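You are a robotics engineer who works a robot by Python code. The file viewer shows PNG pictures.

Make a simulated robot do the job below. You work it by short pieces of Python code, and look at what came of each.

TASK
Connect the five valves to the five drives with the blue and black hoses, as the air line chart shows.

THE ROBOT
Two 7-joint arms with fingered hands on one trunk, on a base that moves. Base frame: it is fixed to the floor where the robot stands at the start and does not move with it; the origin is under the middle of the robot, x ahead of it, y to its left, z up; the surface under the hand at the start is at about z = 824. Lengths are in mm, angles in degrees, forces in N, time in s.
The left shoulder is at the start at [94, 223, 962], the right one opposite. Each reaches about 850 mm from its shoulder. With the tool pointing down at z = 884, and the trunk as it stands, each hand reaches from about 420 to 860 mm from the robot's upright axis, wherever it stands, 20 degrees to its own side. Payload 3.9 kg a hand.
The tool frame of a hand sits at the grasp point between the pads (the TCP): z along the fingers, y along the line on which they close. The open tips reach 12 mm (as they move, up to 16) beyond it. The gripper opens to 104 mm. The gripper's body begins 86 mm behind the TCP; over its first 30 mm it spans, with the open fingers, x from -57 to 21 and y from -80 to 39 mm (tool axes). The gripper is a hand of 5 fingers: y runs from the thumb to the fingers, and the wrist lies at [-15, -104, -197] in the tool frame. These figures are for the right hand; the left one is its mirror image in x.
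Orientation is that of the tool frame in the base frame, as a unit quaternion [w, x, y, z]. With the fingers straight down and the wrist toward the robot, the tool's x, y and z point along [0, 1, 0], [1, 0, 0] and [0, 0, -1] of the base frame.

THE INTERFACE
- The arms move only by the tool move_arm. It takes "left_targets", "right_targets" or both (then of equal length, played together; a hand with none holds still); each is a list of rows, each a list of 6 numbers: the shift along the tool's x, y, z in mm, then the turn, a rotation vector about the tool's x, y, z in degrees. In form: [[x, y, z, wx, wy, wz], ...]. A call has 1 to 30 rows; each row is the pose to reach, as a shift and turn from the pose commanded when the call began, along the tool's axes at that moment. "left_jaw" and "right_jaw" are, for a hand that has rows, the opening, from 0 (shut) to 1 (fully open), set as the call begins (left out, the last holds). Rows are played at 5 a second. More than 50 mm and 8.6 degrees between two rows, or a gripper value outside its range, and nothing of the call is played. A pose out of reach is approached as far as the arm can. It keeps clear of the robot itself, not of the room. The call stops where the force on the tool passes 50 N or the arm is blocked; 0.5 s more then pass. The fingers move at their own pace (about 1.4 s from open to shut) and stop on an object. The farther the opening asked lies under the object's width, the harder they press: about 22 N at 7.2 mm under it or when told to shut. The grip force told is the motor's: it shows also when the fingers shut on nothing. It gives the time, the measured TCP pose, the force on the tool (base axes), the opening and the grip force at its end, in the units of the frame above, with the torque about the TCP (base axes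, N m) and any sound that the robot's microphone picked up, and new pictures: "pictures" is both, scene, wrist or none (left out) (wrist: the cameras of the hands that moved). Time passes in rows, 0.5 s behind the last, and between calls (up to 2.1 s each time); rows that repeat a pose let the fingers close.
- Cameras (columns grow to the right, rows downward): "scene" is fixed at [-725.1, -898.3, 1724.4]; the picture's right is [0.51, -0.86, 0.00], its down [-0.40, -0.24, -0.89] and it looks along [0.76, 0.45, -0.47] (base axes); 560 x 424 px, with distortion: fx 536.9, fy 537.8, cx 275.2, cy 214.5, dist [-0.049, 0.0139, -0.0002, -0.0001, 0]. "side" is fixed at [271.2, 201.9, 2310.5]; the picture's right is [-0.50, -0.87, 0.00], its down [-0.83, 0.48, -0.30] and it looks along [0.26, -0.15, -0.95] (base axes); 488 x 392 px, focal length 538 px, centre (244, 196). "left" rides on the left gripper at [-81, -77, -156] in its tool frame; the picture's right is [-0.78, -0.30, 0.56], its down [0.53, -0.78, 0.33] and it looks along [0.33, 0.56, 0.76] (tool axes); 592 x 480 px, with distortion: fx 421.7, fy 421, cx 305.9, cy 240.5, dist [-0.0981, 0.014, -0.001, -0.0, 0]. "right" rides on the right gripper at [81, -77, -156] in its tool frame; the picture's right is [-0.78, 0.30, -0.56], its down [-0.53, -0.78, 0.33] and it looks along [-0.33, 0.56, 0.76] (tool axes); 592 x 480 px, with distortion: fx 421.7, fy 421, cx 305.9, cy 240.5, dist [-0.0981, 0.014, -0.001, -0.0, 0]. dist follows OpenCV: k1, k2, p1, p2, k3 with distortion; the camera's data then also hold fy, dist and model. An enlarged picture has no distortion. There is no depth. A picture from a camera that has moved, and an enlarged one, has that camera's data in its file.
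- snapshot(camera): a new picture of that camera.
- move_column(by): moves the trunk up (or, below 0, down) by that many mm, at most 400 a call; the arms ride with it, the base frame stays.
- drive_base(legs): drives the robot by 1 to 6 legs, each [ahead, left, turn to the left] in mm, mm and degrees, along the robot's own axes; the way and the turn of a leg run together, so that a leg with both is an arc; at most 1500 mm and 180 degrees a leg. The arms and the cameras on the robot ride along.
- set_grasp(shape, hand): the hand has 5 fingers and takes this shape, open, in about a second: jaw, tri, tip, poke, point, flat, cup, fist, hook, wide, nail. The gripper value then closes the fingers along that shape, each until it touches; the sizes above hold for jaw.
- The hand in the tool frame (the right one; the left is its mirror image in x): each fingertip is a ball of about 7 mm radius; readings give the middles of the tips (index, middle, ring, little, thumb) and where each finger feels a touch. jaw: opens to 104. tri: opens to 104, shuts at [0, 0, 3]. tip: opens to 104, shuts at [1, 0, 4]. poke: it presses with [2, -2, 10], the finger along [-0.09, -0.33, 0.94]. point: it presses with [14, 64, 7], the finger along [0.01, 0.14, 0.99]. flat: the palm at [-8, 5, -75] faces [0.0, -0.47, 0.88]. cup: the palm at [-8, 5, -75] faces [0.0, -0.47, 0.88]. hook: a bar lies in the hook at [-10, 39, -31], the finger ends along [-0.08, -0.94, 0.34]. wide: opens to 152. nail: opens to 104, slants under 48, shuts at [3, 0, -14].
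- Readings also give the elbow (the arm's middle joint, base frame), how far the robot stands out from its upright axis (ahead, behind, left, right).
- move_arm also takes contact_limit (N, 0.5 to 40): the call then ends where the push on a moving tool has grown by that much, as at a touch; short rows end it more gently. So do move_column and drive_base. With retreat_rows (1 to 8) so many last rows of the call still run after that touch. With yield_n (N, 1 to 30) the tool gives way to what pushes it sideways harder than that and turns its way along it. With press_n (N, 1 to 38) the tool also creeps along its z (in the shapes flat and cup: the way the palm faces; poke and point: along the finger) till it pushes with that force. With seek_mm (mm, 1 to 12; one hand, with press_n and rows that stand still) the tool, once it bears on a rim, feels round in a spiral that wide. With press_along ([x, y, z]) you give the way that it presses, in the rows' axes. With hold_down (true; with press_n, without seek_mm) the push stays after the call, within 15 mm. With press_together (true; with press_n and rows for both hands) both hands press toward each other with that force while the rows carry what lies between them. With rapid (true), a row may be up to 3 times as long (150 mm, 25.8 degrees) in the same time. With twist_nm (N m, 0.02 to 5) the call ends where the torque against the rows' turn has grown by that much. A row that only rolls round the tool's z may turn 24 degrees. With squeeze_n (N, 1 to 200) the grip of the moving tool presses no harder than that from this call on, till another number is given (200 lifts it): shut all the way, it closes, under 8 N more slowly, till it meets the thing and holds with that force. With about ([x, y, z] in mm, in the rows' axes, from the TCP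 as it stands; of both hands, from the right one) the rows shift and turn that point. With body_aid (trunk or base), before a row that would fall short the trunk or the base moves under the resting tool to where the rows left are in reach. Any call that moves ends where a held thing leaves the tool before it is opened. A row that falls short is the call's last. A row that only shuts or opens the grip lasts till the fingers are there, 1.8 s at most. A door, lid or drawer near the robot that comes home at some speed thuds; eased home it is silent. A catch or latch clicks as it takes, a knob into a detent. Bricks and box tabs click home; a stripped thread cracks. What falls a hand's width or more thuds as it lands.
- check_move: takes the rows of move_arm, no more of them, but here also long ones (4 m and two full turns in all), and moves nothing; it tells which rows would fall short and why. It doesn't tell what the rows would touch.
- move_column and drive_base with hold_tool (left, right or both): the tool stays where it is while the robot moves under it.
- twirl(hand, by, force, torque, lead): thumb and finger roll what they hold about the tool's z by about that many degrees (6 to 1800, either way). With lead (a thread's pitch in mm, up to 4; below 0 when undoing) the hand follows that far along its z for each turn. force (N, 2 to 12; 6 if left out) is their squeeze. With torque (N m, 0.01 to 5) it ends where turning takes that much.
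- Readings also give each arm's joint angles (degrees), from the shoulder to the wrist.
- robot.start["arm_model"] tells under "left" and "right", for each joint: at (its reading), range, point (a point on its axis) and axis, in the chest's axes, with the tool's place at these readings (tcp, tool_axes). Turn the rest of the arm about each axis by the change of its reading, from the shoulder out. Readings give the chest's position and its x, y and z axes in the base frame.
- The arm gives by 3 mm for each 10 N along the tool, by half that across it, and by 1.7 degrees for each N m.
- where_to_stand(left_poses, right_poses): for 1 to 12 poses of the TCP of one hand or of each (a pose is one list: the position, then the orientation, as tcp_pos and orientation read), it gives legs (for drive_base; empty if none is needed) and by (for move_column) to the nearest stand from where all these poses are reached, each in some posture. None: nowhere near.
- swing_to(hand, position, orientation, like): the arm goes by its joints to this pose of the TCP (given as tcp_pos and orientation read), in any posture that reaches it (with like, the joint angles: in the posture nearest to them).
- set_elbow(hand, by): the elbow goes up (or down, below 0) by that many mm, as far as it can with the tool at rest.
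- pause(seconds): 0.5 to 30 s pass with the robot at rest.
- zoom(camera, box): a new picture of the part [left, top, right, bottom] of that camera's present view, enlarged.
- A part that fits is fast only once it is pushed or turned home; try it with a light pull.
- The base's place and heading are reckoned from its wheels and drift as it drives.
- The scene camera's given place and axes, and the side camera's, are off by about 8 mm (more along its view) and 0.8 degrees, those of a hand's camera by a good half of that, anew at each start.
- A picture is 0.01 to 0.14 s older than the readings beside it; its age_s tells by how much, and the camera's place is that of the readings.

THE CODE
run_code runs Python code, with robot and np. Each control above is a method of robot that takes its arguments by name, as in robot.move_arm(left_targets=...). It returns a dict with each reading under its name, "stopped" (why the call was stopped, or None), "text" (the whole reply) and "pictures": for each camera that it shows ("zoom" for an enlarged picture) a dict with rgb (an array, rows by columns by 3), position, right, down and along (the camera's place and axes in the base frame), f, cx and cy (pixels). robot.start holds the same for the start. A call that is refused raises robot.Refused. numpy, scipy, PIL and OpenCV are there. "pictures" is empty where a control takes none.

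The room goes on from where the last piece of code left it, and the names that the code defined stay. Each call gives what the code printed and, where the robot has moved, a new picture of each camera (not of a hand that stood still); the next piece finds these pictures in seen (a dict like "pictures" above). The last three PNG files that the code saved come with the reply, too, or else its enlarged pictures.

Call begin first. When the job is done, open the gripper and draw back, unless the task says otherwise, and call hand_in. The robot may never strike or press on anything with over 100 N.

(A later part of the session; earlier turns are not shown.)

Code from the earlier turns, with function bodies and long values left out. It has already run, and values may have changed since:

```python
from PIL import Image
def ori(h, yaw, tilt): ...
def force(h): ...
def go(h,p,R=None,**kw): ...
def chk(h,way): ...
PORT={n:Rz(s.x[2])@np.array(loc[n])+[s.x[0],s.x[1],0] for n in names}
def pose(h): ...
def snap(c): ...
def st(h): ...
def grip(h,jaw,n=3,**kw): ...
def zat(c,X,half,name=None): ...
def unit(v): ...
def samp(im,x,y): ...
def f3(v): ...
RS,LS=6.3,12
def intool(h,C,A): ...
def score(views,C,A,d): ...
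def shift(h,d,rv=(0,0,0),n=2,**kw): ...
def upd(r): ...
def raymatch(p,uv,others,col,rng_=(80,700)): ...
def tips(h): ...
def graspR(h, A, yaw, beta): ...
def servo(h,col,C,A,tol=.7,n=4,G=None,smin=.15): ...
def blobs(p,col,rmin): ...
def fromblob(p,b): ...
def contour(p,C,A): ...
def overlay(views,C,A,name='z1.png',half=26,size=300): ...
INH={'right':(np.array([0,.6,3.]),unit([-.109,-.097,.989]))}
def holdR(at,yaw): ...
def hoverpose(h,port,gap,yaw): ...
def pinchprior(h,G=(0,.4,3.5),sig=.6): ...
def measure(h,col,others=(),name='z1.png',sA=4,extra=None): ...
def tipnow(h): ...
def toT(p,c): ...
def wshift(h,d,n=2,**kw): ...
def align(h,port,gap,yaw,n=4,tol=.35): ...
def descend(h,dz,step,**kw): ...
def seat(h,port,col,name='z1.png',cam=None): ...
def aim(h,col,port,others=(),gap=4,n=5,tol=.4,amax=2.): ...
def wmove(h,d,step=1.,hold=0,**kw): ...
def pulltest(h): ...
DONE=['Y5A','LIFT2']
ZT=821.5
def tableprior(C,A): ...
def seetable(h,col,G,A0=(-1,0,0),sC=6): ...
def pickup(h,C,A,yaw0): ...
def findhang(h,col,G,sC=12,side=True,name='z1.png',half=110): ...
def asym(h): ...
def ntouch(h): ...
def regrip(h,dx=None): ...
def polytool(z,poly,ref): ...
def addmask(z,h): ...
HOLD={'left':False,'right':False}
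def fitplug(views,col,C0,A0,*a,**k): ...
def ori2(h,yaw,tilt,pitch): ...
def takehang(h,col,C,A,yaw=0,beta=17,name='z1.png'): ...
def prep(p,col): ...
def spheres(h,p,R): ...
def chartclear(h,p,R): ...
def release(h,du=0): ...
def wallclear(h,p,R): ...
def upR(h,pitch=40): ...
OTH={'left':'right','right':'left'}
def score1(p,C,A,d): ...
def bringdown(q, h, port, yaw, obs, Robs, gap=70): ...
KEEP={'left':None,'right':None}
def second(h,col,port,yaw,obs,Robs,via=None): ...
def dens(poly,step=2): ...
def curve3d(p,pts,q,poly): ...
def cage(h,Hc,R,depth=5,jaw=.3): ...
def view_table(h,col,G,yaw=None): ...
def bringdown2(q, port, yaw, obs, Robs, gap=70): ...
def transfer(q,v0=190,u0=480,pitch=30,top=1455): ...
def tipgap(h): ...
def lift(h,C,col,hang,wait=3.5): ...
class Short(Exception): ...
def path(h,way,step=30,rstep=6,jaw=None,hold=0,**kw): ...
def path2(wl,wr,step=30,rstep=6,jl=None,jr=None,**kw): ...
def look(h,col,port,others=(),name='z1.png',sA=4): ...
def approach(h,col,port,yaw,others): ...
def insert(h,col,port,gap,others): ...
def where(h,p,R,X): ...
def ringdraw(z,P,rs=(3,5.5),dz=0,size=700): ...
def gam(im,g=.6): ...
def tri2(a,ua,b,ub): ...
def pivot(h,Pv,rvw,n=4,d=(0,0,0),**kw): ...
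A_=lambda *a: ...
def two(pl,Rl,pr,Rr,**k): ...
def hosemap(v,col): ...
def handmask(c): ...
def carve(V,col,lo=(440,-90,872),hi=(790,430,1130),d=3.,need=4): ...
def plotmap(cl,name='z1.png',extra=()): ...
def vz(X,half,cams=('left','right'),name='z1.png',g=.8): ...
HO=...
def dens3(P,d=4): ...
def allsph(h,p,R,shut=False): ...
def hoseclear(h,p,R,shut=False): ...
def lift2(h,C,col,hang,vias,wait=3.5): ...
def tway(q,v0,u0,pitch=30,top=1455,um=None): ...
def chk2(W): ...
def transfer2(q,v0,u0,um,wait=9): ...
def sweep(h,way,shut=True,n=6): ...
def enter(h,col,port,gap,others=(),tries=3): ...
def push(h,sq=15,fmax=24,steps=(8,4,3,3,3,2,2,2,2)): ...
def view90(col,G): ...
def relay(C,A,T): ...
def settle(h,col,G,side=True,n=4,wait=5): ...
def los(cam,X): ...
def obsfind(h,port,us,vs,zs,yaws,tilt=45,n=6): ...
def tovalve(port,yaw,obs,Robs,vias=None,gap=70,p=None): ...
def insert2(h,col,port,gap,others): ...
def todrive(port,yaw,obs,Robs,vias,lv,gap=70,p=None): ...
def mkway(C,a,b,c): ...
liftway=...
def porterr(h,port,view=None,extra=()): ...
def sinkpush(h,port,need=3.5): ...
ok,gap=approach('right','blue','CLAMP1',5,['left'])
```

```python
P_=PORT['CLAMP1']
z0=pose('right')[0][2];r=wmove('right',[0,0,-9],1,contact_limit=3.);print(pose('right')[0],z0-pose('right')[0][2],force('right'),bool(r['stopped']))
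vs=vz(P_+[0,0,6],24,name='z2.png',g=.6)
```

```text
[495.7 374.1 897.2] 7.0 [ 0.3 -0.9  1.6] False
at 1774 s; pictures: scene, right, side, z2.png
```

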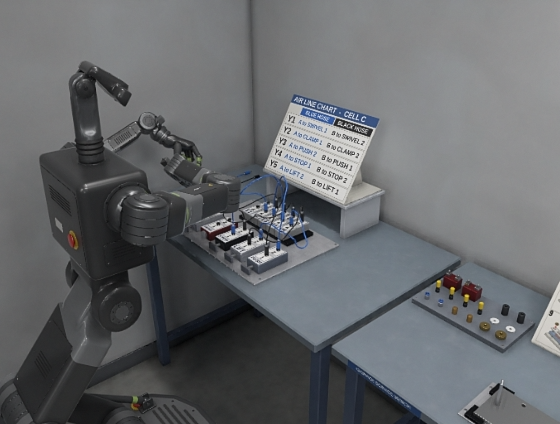

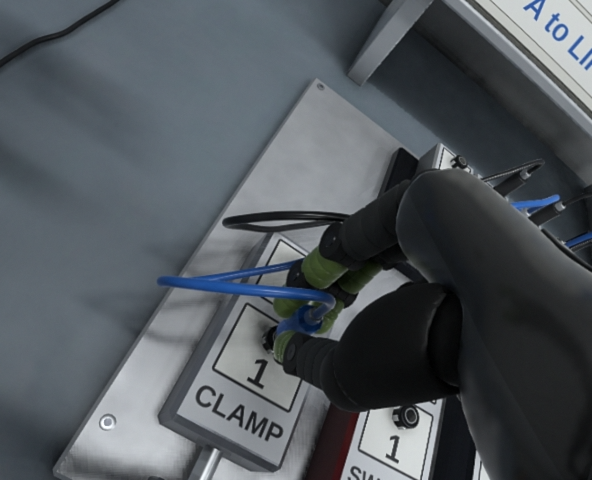

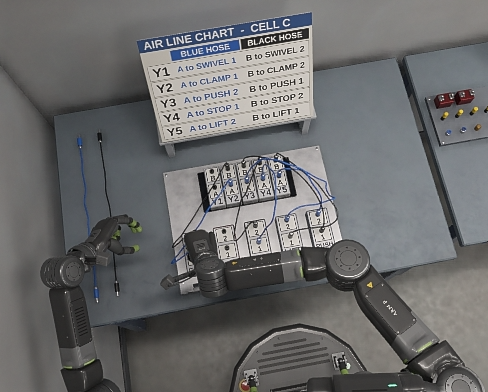

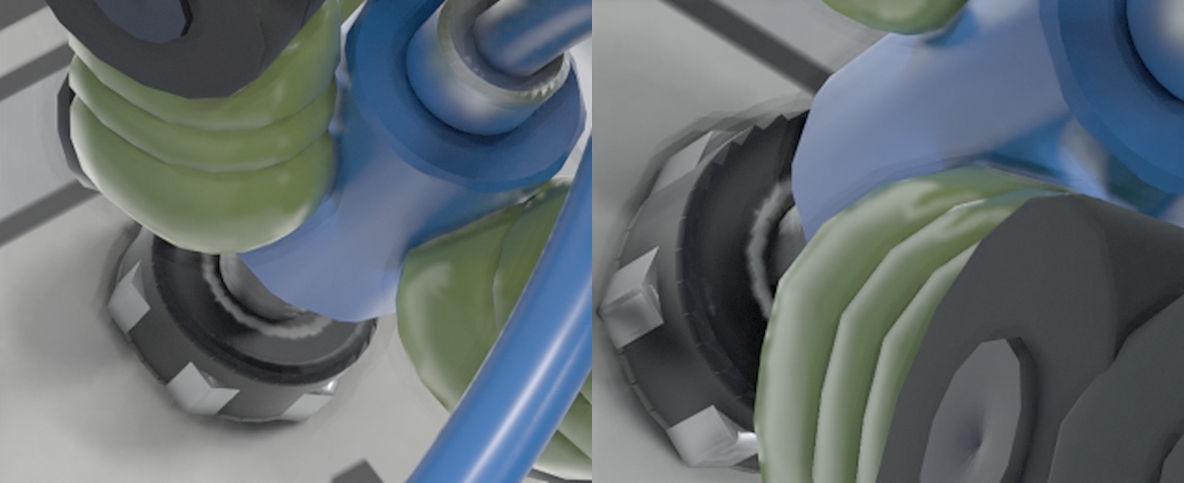

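```python
ok=sinkpush('right','CLAMP1',need=2);print(ok,DONE[-2:]);tips('right')
if ok:
    grip('right',.24,n=3);HOLD['right']=False;p,R=pose('right')
    r=path('right',[(p+[-1,-16,14],R),(p+[-12,-35,60],R),(p+[-25,-70,130],R)],step=8,contact_limit=4);st('right')
    seat('right','CLAMP1','blue',name='z1.png')
Image.fromarray(snap('left')['rgb']).save('z3.png')
```

```text
sink 2.3 [ 0.2 -1.3  4.8] []
   sink 5.2 [-0.7 -1.5  5. ] []
   sink 6.1 [ 0.5 -1.   7.3] []
   push 4 went 1.4 F [-0.6 -2.3 10.3] grip 15.1 3.0 [] 
   push 7 went 1.6 F [ 0.8 -2.2 15.1] grip 15.0 2.8 [] 
   push 10 went 2.2 F [ 0.6 -2.6 17. ] grip 15.4 3.4 [] 
   push 13 went 7.6 F [-1.4 -1.8 18. ] grip 14.5 3.4 ['heard: snap'] 
   pull -9.4 rose 0.0 []
True ['Y2A', 'CLAMP1']
right open 3.3 grip 14.9 [[9.3, 4.9, 2.9], [-9.6, 9.4, 4.2], [0.0, -7.8, 2.0]] [[6.6, 5.8, 0.2], [-4.3, 6.9, 7.3], None, None, [-0.7, -2.8, 2.4]]
right [ 470.   304.5 1017.5] F [ 0.2 -0.2 -0.3] open 23.1 grip 0.1 q [92.8, -6.3, -86.0, 91.7, 51.6, -90.0, 94.5] elb [ 382.3  -47.7 1187.4]
  seat CLAMP1 gap -0.26 tilt [-0.025, 0.043, -0.999] score 0.44 rings 4
at 1793 s; pictures: scene, right, side, z1.png, z3.png
```

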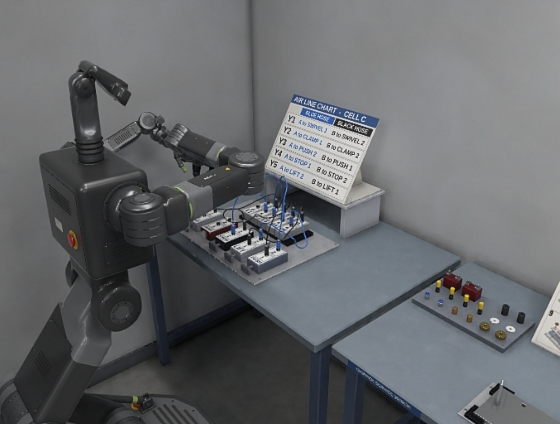

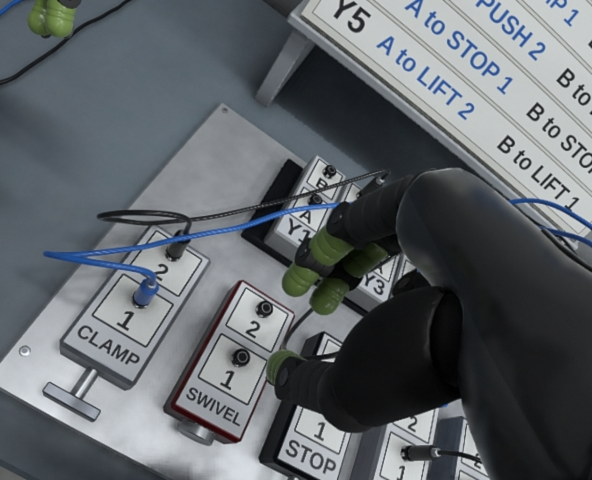

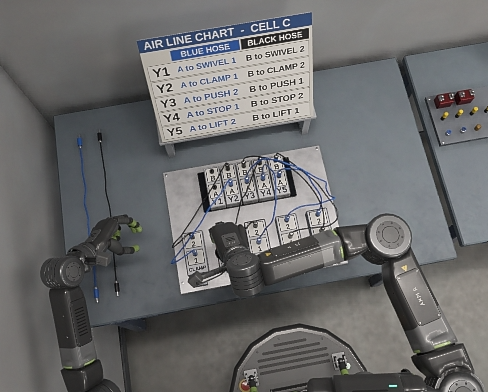

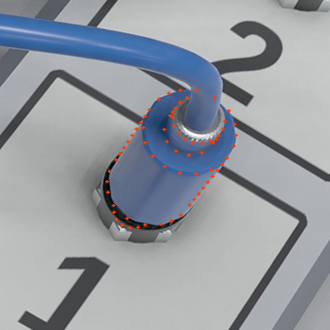

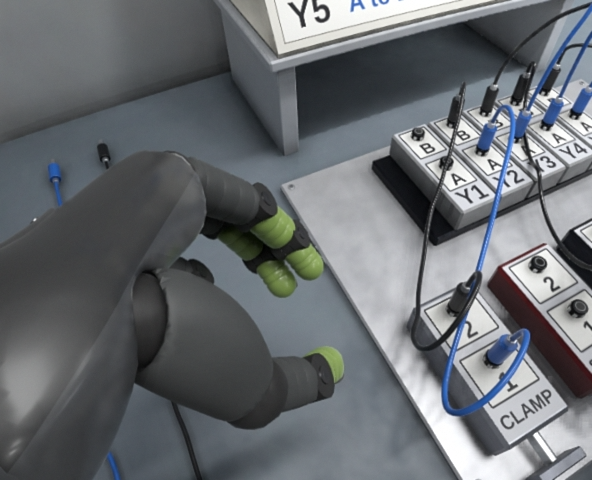

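```python
V=[snap('left'),snap('right')]
path2([(A_(630,490,1030),ori('left',-30,35))],[(A_(480,230,1090),ori('right',5,25))],step=20,jl=.3,jr=.3);V+=[snap('left'),snap('right')]
path2([(A_(540,470,1060),ori('left',-5,12))],[(A_(500,150,1130),ori('right',25,35))],step=20);V+=[snap('left'),snap('right')]
CL={c:carve(V,c,lo=(440,200,862),hi=(790,470,1000),d=2.5,need=4) for c in('blue','black')};plotmap(CL,'z3.png')
go('right',[470,60,1130],ori('right',0,25))
C,A,s=view90('black',[449,600])
```

```text
left [426.6 589.9 898.7] F [ 0.3  0.2 -1.1] open 28.8 grip 0.0 q [24.5, 69.9, -28.1, 116.2, 35.4, -104.8, 103.0] elb [ 122.   647.9 1080.5]
  table plug [453.2 599.5 827.6] [-0.998, 0.055, 0.0] 0.18
at 1804 s; pictures: scene, right, left, side, z3.png, z1.png
```

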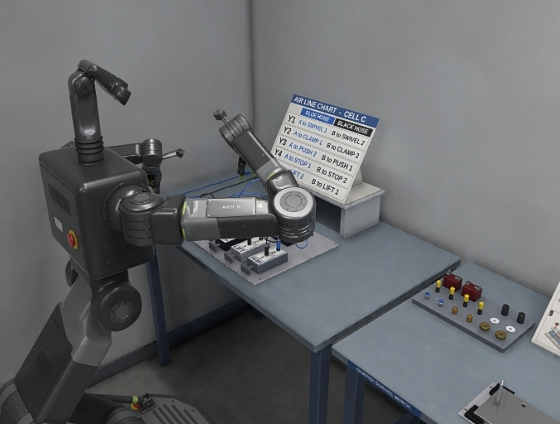

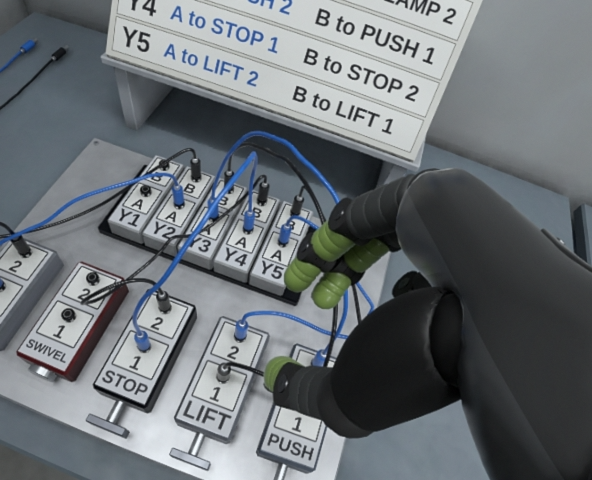

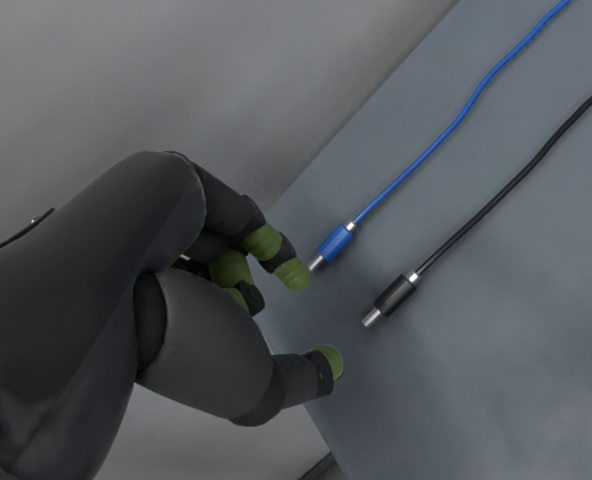

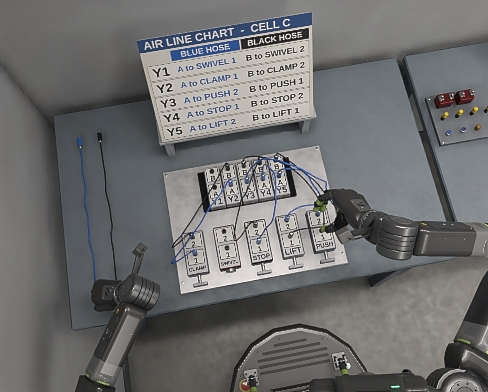

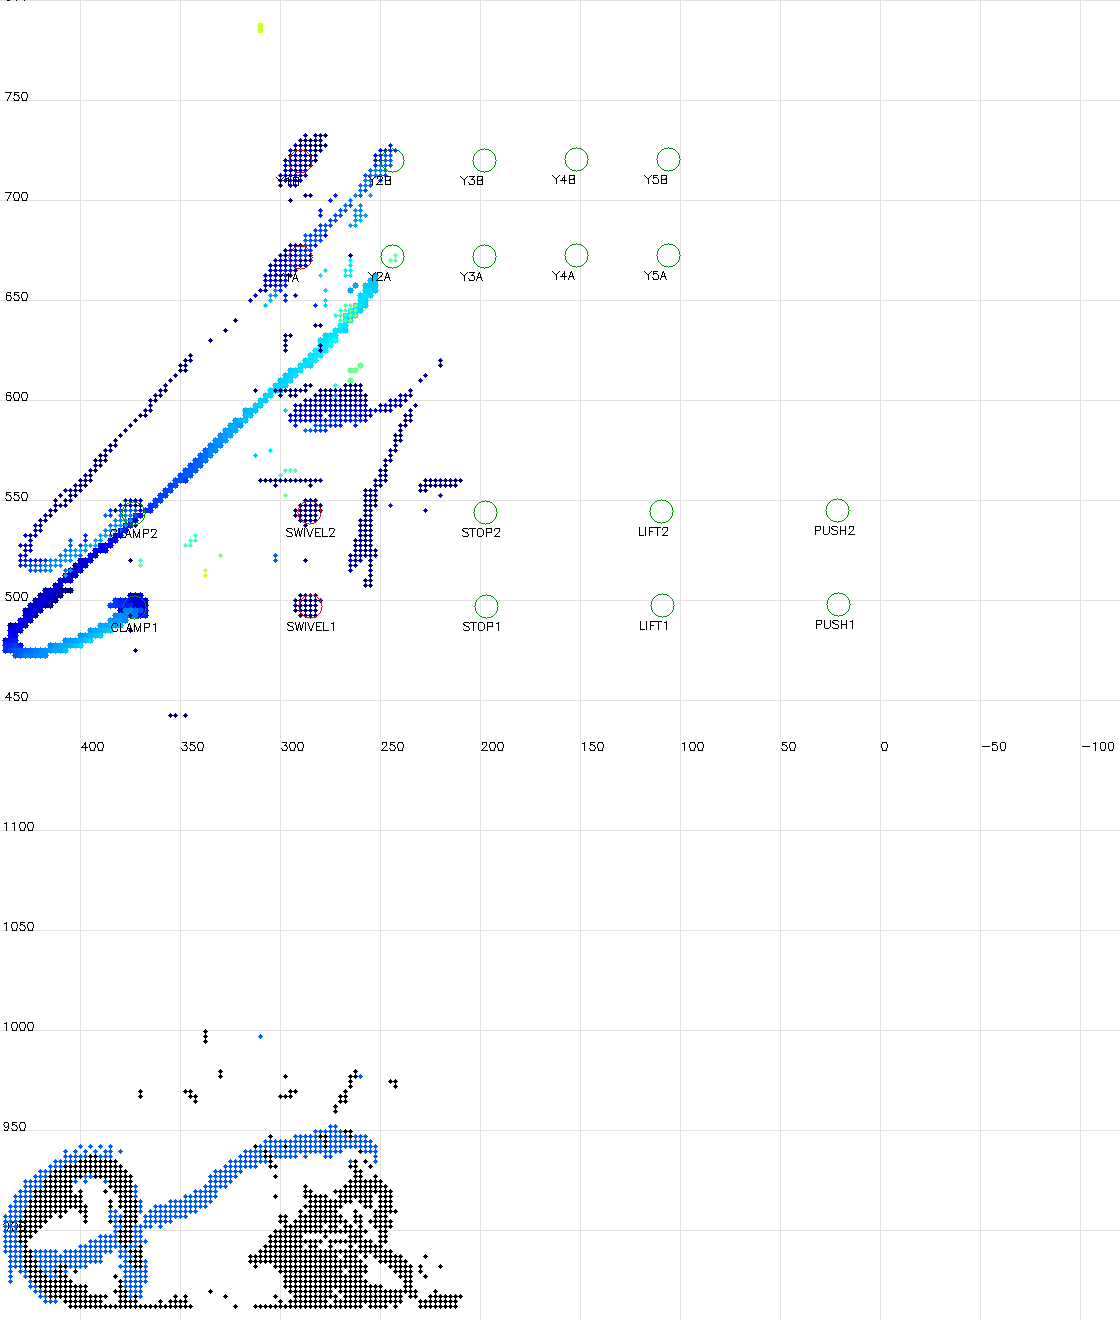

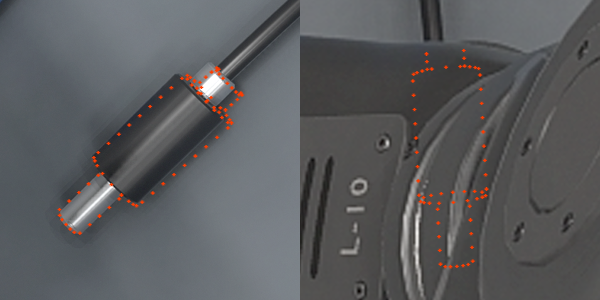

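```python
HO['CLAMP2']=[(720,244,912),(712,253,930),(690,272,918),(672,290,903),(650,314,885),(622,343,862),(590,372,852),(560,398,860),(535,423,878),(518,426,902),(520,405,928),(538,382,927),(544,373,905)]
HO['CLAMP1']=[(672,244,912),(660,253,940),(640,268,948),(610,298,942),(580,328,926),(545,367,904),(510,408,888),(490,430,887),(475,436,905),(474,415,930),(488,385,934),(497,373,905)]
def seetable2(h,col,G,sC=4):
    G=np.array([G[0],G[1],ZT+RS]);z=zat(h,G,60);best=None
    for sd_ in range(4):
        r=fitplug([z],col,G,(-1,0,0),sC,7,prior=tableprior,seed=sd_)
        if best is None or r[2]>best[2]: best=r
    C,A,s=best;print('  table plug',C,f3(A),s);overlay([z],C,A,'z1.png',30,400);return C,A,s
C,A,s=seetable2('left','black',[453,600.5])
```

```text
table plug [453.1 600.8 827.4] [-1.0, 0.005, -0.023] 0.3
at 1804 s; pictures: z1.png
```

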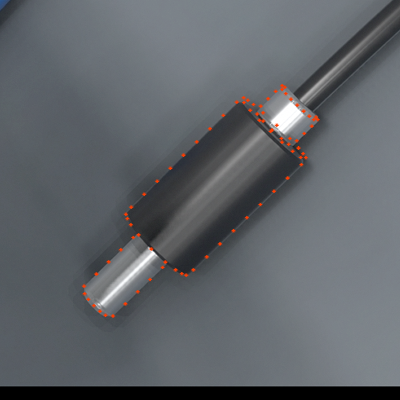

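```python
print(hoseclear('left',A_(445,520,833),ori('left',90,0)),hoseclear('left',A_(445,515,833),ori('left',-90,0)),hoseclear('left',A_(480,525,900),ori('left',-75,0)))
relay(C,A,[445,520])
C,A,s=seetable2('left','black',[446,516],sC=7)
way=[(A_(470,510,975),ori('left',80,0)),(A_(520,480,985),ori('left',40,0)),(A_(560,460,985),ori('left',-20,0))];print(sweep('left',way,False))
path('left',way,step=25,rstep=8);st('left')
C,A,s=view_table('left','black',C[:2]);st('left')
```

```text
{} {} {}
  touch [453.6 602.7 832.1] [0.1 0.8 1. ] True
left open 7.1 grip 5.1 [[-1.0, 10.5, 3.7], [8.4, -3.1, -52.8], [0.6, -12.1, 2.8]] [[-1.1, 7.3, 6.6], None, None, None, [-0.7, -8.9, 7.0]]
left open 6.2 grip 5.4 [[-1.0, 10.5, 3.7], [8.1, -2.4, -56.9], [0.6, -12.1, 2.8]] [[-1.7, 6.1, 5.9], None, None, None, [0.8, -6.7, 6.5]]
89.73742681490015 22.674434943345336 2
  down [445.  519.5 833.6] [-0.8 -0.4  0.7]
left [445.5 521.  903. ] F [ 0.2 -0.3 -0.9] open 25.9 grip 0.1 q [65.4, 62.9, -72.4, 111.9, 50.2, -115.1, 131.6] elb [ 213.3  624.2 1113.3]
  table plug [445.1 520.1 827.5] [-0.999, -0.025, -0.035] 0.33
{}
left [559.4 458.3 985.9] F [-0.7 -0.  -0.1] open 25.9 grip 0.0 q [83.0, 69.0, -78.8, 99.5, 79.9, -57.1, 11.9] elb [ 195.6  642.8 1166.5]
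  table plug [444.4 520.2 827.4] [-0.999, -0.026, 0.019] 0.47
left [480.8 531.1 899.9] F [-0.2  0.3 -0.2] open 27.9 grip 0.2 q [69.9, 72.9, -76.6, 79.8, 121.7, -70.4, -77.9] elb [ 165.6  645.8 1145. ]
at 1830 s; pictures: scene, left, side, z1.png
```

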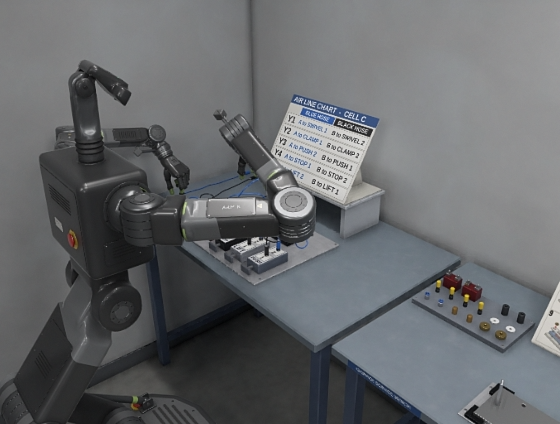

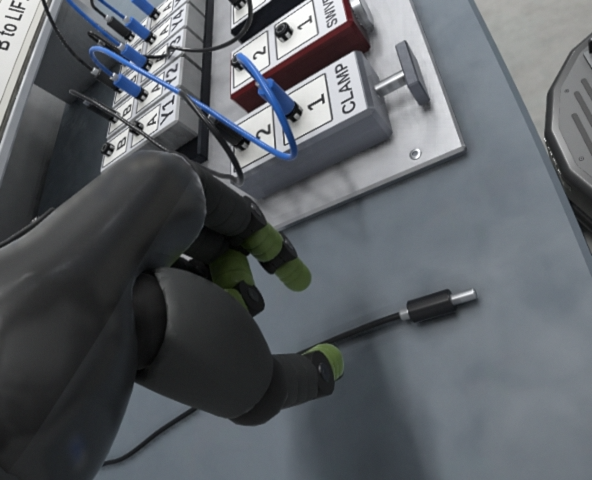

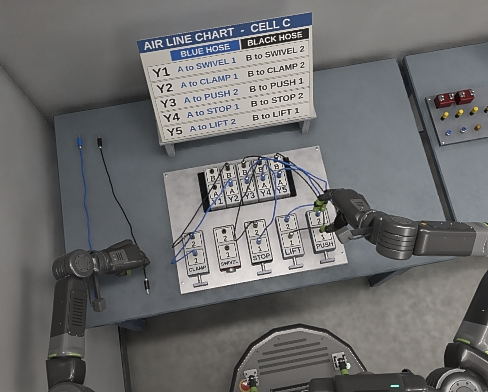

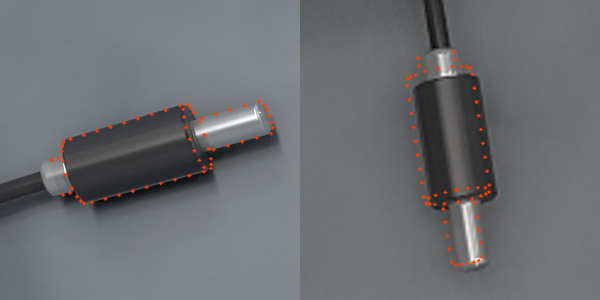

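```python
yw=pickup('left',C,A,-90);print(yw,tipgap('left'),ntouch('left'));st('left')
w=liftway('left',C)+[(A_(545,410,1478),ori('left',0,90)),(A_(475,320,1480),ori('left',0,90))]
t=chk('left',w);print(t[:150],[round(wallclear('left',*x)) for x in w])
if t.startswith('every'):
    C,A,s,mv=lift2('left',C,'black',[475,320,1480],[(545,410,1478)],wait=11);print(C,A,s,mv);st('left')
```

```text
touch [442.9 518.  832.1] [-0.4 -0.1  0.2] True
left open 5.9 grip 5.0 [[-1.3, 11.3, 4.8], [8.9, -1.8, -56.3], [0.3, -11.3, 2.3]] [[-1.8, 8.7, 7.1], None, None, None, [-0.4, -6.3, 4.7]]
left open 5.9 grip 5.2 [[-1.3, 11.3, 4.8], [8.9, -1.8, -56.3], [0.3, -11.3, 2.3]] [[-1.2, 7.3, 5.0], None, None, None, [0.0, -6.4, 5.2]]
-88.48364196725049 22.79407817833395 2
left [445.5 518.2 856.3] F [ 0.  -0.7 -0.2] open 5.9 grip 5.2 q [66.5, 73.0, -80.2, 82.4, 123.1, -71.2, -90.9] elb [ 163.9  646.6 1136.6]
every row is in reach
left fingertips at the last pose, as now bent (base frame): [[563.0, 134.0, 1481.0], [571.0, 196.0, 1472.0], [571.0, 204.0, 1455 [57, 65, 48, 58, 88, 178]
left open 3.2 grip 2.7 [[-2.2, 11.4, 4.9], [7.5, -2.4, -54.5], [0.3, -11.3, 2.3]] [[-1.3, 6.4, 5.9], None, None, None, [0.1, -6.1, 6.1]]
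left open 2.9 grip 3.2 [[-2.2, 11.4, 4.9], [7.5, -2.4, -54.5], [0.3, -11.3, 2.3]] [[-0.6, 6.3, 5.7], None, None, None, [0.3, -5.6, 5.1]]
  hang [ 481.   313.9 1021.1] -> [ 480.5  313.6 1022.2] [-0.014, 0.001, -1.0] [0.47, 0.52]
[ 480.5  313.6 1022.2] [-0.  0. -1.] 0.47 1.3420488921057505
left [ 475.8  319.7 1481. ] F [ 0.4  0.5 -0.5] open 2.9 grip 3.2 q [117.4, 66.1, -67.4, 95.2, 128.8, -45.5, 76.1] elb [ 191.6  633.3 1253. ]
at 1865 s; pictures: scene, right, left, side, z3.png
```

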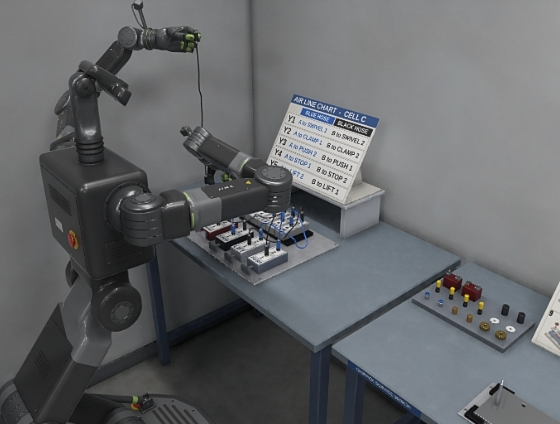

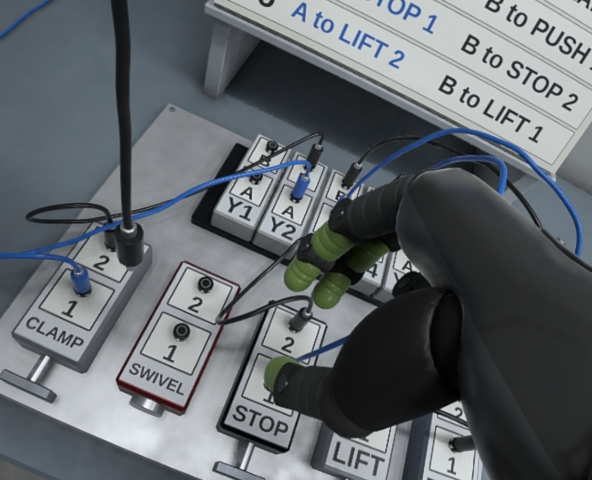

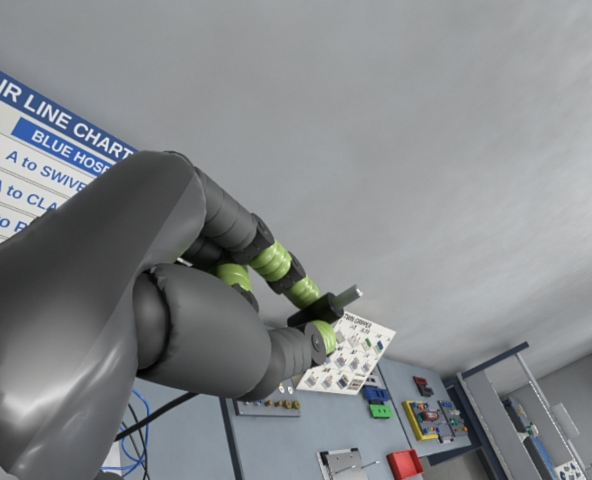

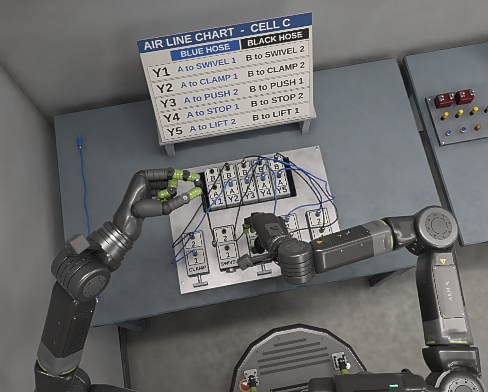

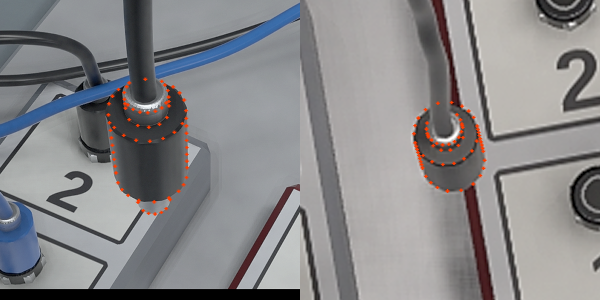

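```python
ok=takehang('right','black',C,A,name='z2.png');print(ok,asym('right'),INH['right'])
t=chk2(tway('right',225,497,um=565));print(t[:100])
if ok and abs(asym('right'))<=2.3 and t.startswith('every'):
    G=transfer2('right',225,497,565,wait=11);st('left')
    C,A,s,mv=findhang('left','black',G,sC=13,half=130,side=False);print(C,A,s,mv)
```

```text
servo [-3.4 -0.   4.4] [-0.375, -0.11, 0.92] 0.36
  servo [ 0.7 -0.1  1.7] [-0.432, -0.11, 0.895] 0.37
  servo [-0.2  1.2  4.3] [-0.458, -0.108, 0.883] 0.38
right open 2.9 grip 4.8 [[9.0, 10.3, 5.5], [-9.1, 10.4, 4.7], [0.0, -9.5, 2.7]] [[5.6, 5.5, 2.8], [-4.6, 7.0, 7.3], None, None, [0.3, -3.2, 3.1]]
  in hand [0.6 0.8 1.8] [-0.307, -0.059, 0.95] tip [-7.3 -0.7 26. ] [0.33]
True -0.09999999999999964 (array([0.6, 0.8, 1.8]), array([-0.3, -0.1,  0.9]))
every row is in reach
left fingertips at the last pose, as now bent (base frame): [[576.0, 220.0, 12
  dists [287, 267, 291]
right open 1.0 grip 7.3 [[11.0, 8.3, 4.4], [-9.0, 10.6, 4.7], [0.0, -9.5, 2.7]] [[5.2, 6.1, 2.9], [-5.2, 6.2, 5.2], None, None, [0.8, -3.4, 4.5]]
right open 0.8 grip 6.8 [[10.1, 8.9, 4.6], [-7.7, 10.4, 3.7], [-0.2, -7.7, 2.8]] [[6.2, 6.0, 4.0], [-5.0, 6.6, 5.1], None, None, [0.3, -2.0, 3.6]]
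left [ 454.6  343.1 1039.3] F [ 0.5 -0.3 -0.3] open 30.0 grip 0.0 q [38.9, 61.1, -19.2, 129.8, 67.4, -81.2, 56.1] elb [ 175.1  626.2 1066.6]
  hang [ 463.5  218.4 1004.6] -> [ 460.3  222.4 1004.7] [-0.051, 0.012, -0.999] [0.47]
[ 460.3  222.4 1004.7] [-0.1  0.  -1. ] 0.47 5.069549332521553
at 1904 s; pictures: scene, right, left, side, z2.png, z1.png
```

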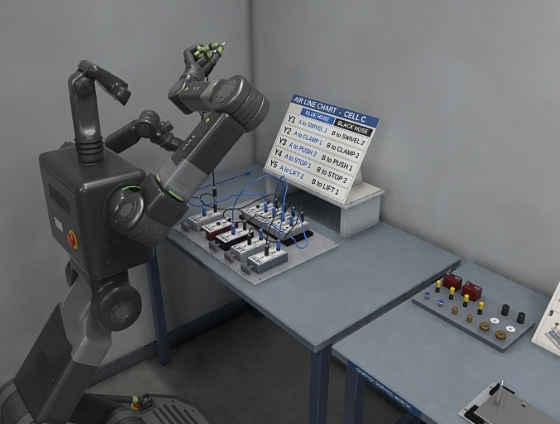

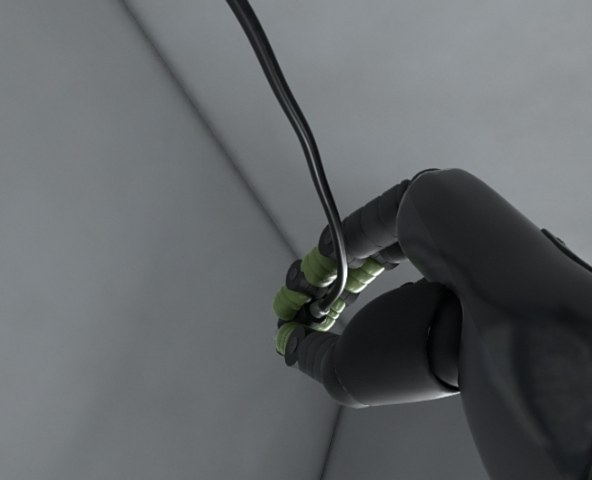

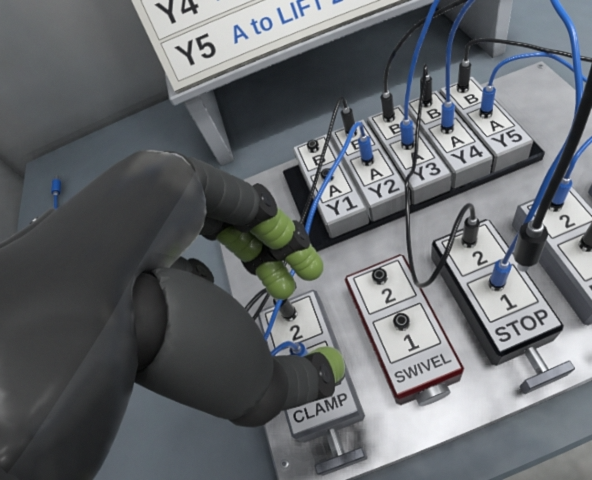

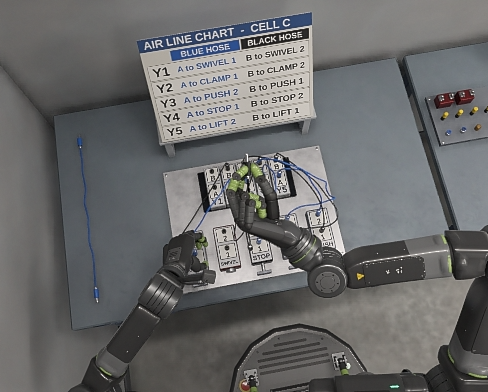

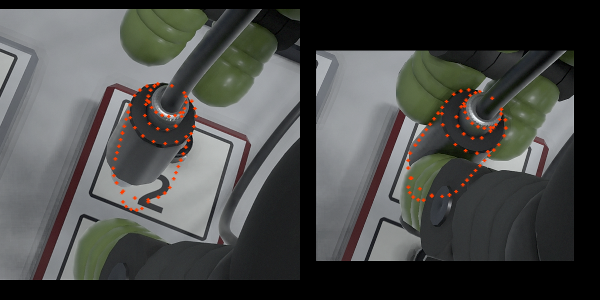

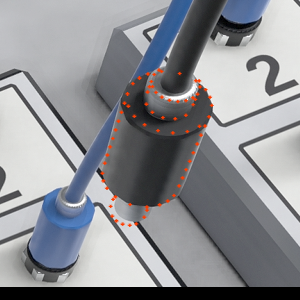

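```python
upd(robot.pause(seconds=3))
ok=takehang('left','black',C,A);print(ok,asym('left'),INH['left'])
for yaw in (-30,-15,0):
    for gap in (70,13,-12):
        p,R=hoverpose('left','Y1B',gap,yaw);print('L',yaw,gap,hoseclear('left',p,R,True),round(chartclear('left',p,R)))
obsfind('right','Y1B',range(560,690,20),range(30,150,20),(1080,1100,1120),(0,10,20,30),n=10)
```

```text
servo [ 6.3 -1.7 -4.2] [0.29, 0.017, 0.957] 0.5
  servo [-0.6  1.5  5.4] [0.294, 0.025, 0.956] 0.5
  servo [-0.1  1.9  5.2] [0.292, 0.021, 0.956] 0.49
left open 0.1 grip 6.4 [[-10.3, 8.9, 5.0], [8.3, 10.3, 3.9], [1.0, -9.3, 4.3]] [[-5.2, 5.8, 3.9], [4.8, 5.9, 6.2], None, None, [1.3, -2.9, 4.4]]
  in hand [-1.2  1.2  1.8] [0.265, -0.158, 0.951] tip [ 5.5 -2.9 26. ] [0.29]
True -1.4000000000000004 (array([-1.2,  1.2,  1.8]), array([ 0.3, -0.2,  1. ]))
L -30 70 {} 50
L -30 13 {'CLAMP2': (18, 10)} 21
L -30 -12 {'CLAMP2': (20, 15)} 17
L -15 70 {} 59
L -15 13 {'CLAMP2': (19, 12)} 30
L -15 -12 {'CLAMP2': (12, 15)} 30
L 0 70 {} 62
L 0 13 {'CLAMP2': (16, 12)} 34
L 0 -12 {'CLAMP2': (4, 15)} 36
(np.float64(-6.4), 6, (680, 130, 1120), 0, [204.0, 363.0], array([ 604.,   77., 1289.]))
(np.float64(-7.2), 4, (680, 130, 1100), 0, [197.0, 355.0], array([ 604.,   77., 1269.]))
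(np.float64(-7.2), 5, (680, 130, 1120), 20, [243.0, 323.0], array([ 627.,   54., 1289.]))
(np.float64(-7.3), 5, (680, 130, 1120), 10, [222.0, 341.0], array([ 615.,   64., 1289.]))
(np.float64(-7.4), 5, (660, 130, 1120), 0, [212.0, 345.0], array([ 584.,   77., 1289.]))
(np.float64(-8.0), 4, (660, 130, 1120), 10, [233.0, 325.0], array([ 595.,   64., 1289.]))
(np.float64(-8.0), 3, (680, 130, 1080), 0, [190.0, 347.0], array([ 604.,   77., 1249.]))
(np.float64(-8.0), 4, (680, 130, 1100), 20, [238.0, 314.0], array([ 627.,   54., 1269.]))
(np.float64(-8.2), 3, (660, 130, 1100), 0, [206.0, 337.0], array([ 584.,   77., 1269.]))
(np.float64(-8.2), 3, (680, 130, 1100), 10, [216.0, 333.0], array([ 615.,   64., 1269.]))
at 1920 s; pictures: scene, left, side, z1.png
```

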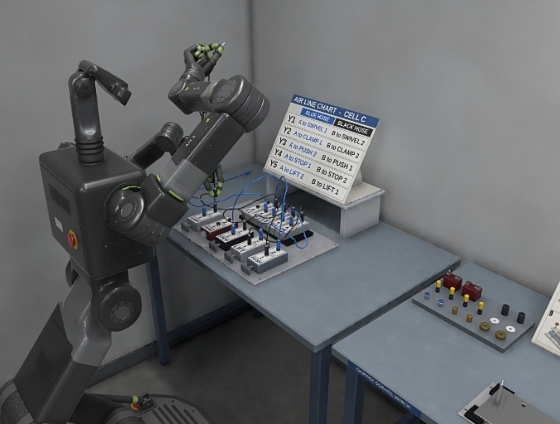

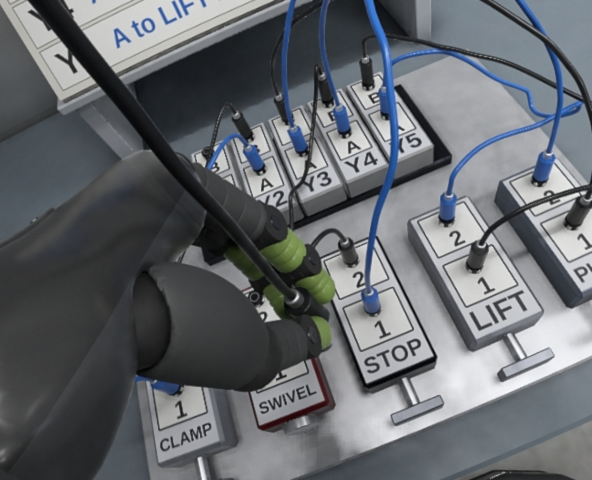

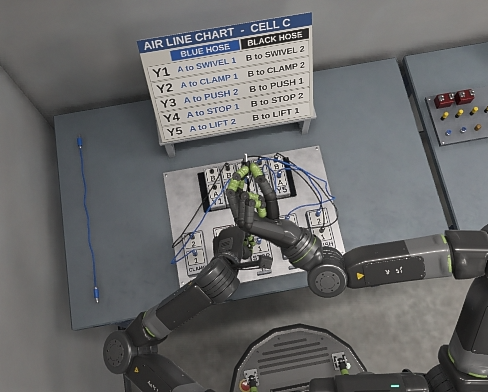

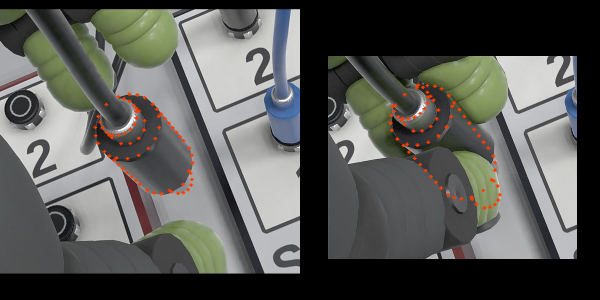

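```python
def obsfind2(h,port,us,vs,zs,yaws,tilt=45,n=8,dzs=(0,6,12)):
    X=PORT[port];out=[]
    for u in us:
      for v in vs:
        for z_ in zs:
          for yw in yaws:
            R=ori(h,yw,tilt);p=A_(u,v,z_);px,cam=where(h,p,R,X+[0,0,10]);x,y=px
            if h=='left': x=592-x
            if not(25<x<255 and 60<y<440): continue
            if min([c[0] for c in hoseclear(h,p,R,True).values()]+[30])<20: continue
            l=min(los(cam,X+[0,0,dz]) for dz in dzs)
            out.append((float(round(min(l,14)-np.linalg.norm(cam-X)/40,1)),round(l),(u,v,z_),yw,px,cam.round(),round(np.linalg.norm(p-X-[0,0,25]))))
    for o in sorted(out,key=lambda o:-o[0])[:n]: print(o)
obsfind2('right','Y1B',range(580,700,20),range(50,130,20),(1090,1120),(0,15,30),n=14)
```

```text
(-8.6, 4, (680, 110, 1120), 0, [187.0, 359.0], array([ 604.,   57., 1289.]), 284)
(-8.7, 4, (660, 110, 1120), 0, [196.0, 341.0], array([ 584.,   57., 1289.]), 287)
(-8.9, 3, (680, 110, 1120), 15, [219.0, 324.0], array([ 621.,   39., 1289.]), 284)
(-9.2, 2, (660, 110, 1090), 0, [185.0, 329.0], array([ 584.,   57., 1259.]), 265)
(-9.6, 2, (680, 110, 1090), 15, [210.0, 310.0], array([ 621.,   39., 1259.]), 262)
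(-9.7, 2, (640, 110, 1090), 15, [233.0, 281.0], array([ 581.,   39., 1259.]), 271)
(-9.9, 2, (640, 90, 1090), 0, [178.0, 308.0], array([ 564.,   37., 1259.]), 284)
(-9.9, 2, (680, 90, 1090), 30, [237.0, 273.0], array([ 641.,    6., 1259.]), 276)
(-9.9, 2, (680, 110, 1120), 30, [254.0, 298.0], array([ 641.,   26., 1289.]), 284)
(-10.0, 2, (680, 70, 1090), 0, [143.0, 338.0], array([ 604.,   17., 1259.]), 291)
(-10.0, 2, (680, 110, 1090), 0, [176.0, 347.0], array([ 604.,   57., 1259.]), 262)
(-10.1, 2, (640, 70, 1090), 0, [162.0, 304.0], array([ 564.,   17., 1259.]), 299)
(-10.1, 2, (640, 70, 1090), 30, [254.0, 242.0], array([ 601.,  -14., 1259.]), 299)
(-10.1, 2, (660, 70, 1090), 15, [195.0, 281.0], array([ 601.,   -1., 1259.]), 294)
at 1920 s; pictures: none, as the robot has not moved
```

```python
def obsfind3(h,port,hp,us,vs,zs,yaws,tilts,n=10,dzs=(0,6,12)):
    X=PORT[port];out=[];S,r=allsph(OTH[h],*hp,True);far=np.linalg.norm(S-hp[0],axis=1)>45
    for u in us:
      for v in vs:
        for z_ in zs:
          for yw in yaws:
           for tilt in tilts:
            R=ori(h,yw,tilt);p=A_(u,v,z_);px,cam=where(h,p,R,X+[0,0,10]);x,y=px
            if h=='left': x=592-x
            if not(25<x<255 and 60<y<440): continue
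            d=unit(X-cam);t=(S-cam)@d;oc=(np.linalg.norm(S-cam-t[:,None]*d,axis=1)-r)[far].min()
            if oc<8: continue
            if min([c[0] for c in hoseclear(h,p,R,True).values()]+[30])<20: continue
            l=min(los(cam,X+[0,0,dz]) for dz in dzs)
            out.append((float(round(min(l,12)-np.linalg.norm(cam-X)/80,1)),round(l),round(oc),(u,v,z_),yw,tilt,px,cam.round(),round(np.linalg.norm(p-X-[0,0,25]))))
    for o in sorted(out,key=lambda o:-o[0])[:n]: print(o)
hp=hoverpose('left','Y1B',4,-15)
obsfind3('right','Y1B',hp,(600,640,680),(20,60,100,140,170),(1070,1110,1150),(0,20),(30,45,60),n=14)
```

```text
(6.5, 12, 39, (680, 170, 1070), 0, 30, [168.0, 323.0], array([ 604.,  162., 1247.]), 209)
(6.5, 14, 38, (680, 170, 1110), 0, 30, [175.0, 340.0], array([ 604.,  162., 1287.]), 242)
(6.0, 15, 38, (680, 170, 1150), 0, 30, [181.0, 354.0], array([ 604.,  162., 1327.]), 276)
(5.9, 13, 35, (640, 170, 1150), 0, 30, [198.0, 320.0], array([ 564.,  162., 1327.]), 285)
(5.9, 12, 40, (680, 140, 1150), 0, 30, [154.0, 345.0], array([ 604.,  132., 1327.]), 291)
(5.9, 13, 39, (680, 170, 1150), 20, 30, [215.0, 327.0], array([ 611.,  137., 1327.]), 276)
(5.7, 11, 41, (680, 170, 1110), 20, 30, [212.0, 312.0], array([ 611.,  137., 1287.]), 242)
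(5.5, 11, 35, (640, 170, 1110), 0, 30, [193.0, 304.0], array([ 564.,  162., 1287.]), 251)
(5.0, 11, 38, (640, 170, 1150), 20, 30, [240.0, 301.0], array([ 571.,  137., 1327.]), 285)
(4.8, 10, 42, (680, 140, 1110), 0, 30, [146.0, 330.0], array([ 604.,  132., 1287.]), 258)
(4.7, 11, 30, (600, 170, 1150), 0, 30, [213.0, 289.0], array([ 524.,  162., 1327.]), 299)
(4.6, 11, 41, (680, 170, 1150), 0, 45, [246.0, 383.0], array([ 604.,  117., 1319.]), 276)
(4.5, 11, 40, (680, 140, 1150), 20, 30, [195.0, 311.0], array([ 611.,  107., 1327.]), 291)
(4.2, 10, 38, (640, 140, 1150), 0, 30, [172.0, 311.0], array([ 564.,  132., 1327.]), 299)
at 1920 s; pictures: none, as the robot has not moved
```

```python
INH['left']=(A_(-.8,2.5,3.5),unit([.25,-.07,.96]))
tovalve('Y1B',-15,[680,135,1150],ori('right',15,30),vias=[(490,300,1070),(590,330,1060),hoverpose('left','Y1B',70,-15)[0]+[-15,20,35]])
KEEP['left']=None;print(look('left','black','Y1B',['right'],sA=7))
```

```text
{} {} [334, 286, 260, 236]
left open 0.1 grip 7.3 [[-10.3, 8.6, 4.2], [8.3, 10.3, 3.9], [0.7, -7.6, 3.9]] [[-6.6, 5.9, 4.5], [4.2, 7.6, 5.5], None, None, [0.1, -3.6, 3.5]]
right open 0.7 grip 4.5 [[9.3, 6.6, 3.6], [-8.8, 10.2, 4.2], [-0.3, -6.1, 3.6]] [[6.9, 8.4, 5.6], [-5.3, 7.8, 3.8], None, None, [-0.2, -0.5, 4.3]]
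  look Y1B ct [-1.4  3.4  3.1] at [0.198, 0.001, 0.98] | d [-1.15, 3.8, -70.63] ang 5.3 sc [0.31, 0.29] rings [2, 4]
(array([ -1.2,   3.8, -70.6]), array([ 0.1, -0.1, -1. ]), 0.31)
at 1930 s; pictures: scene, right, left, side, z1.png
```

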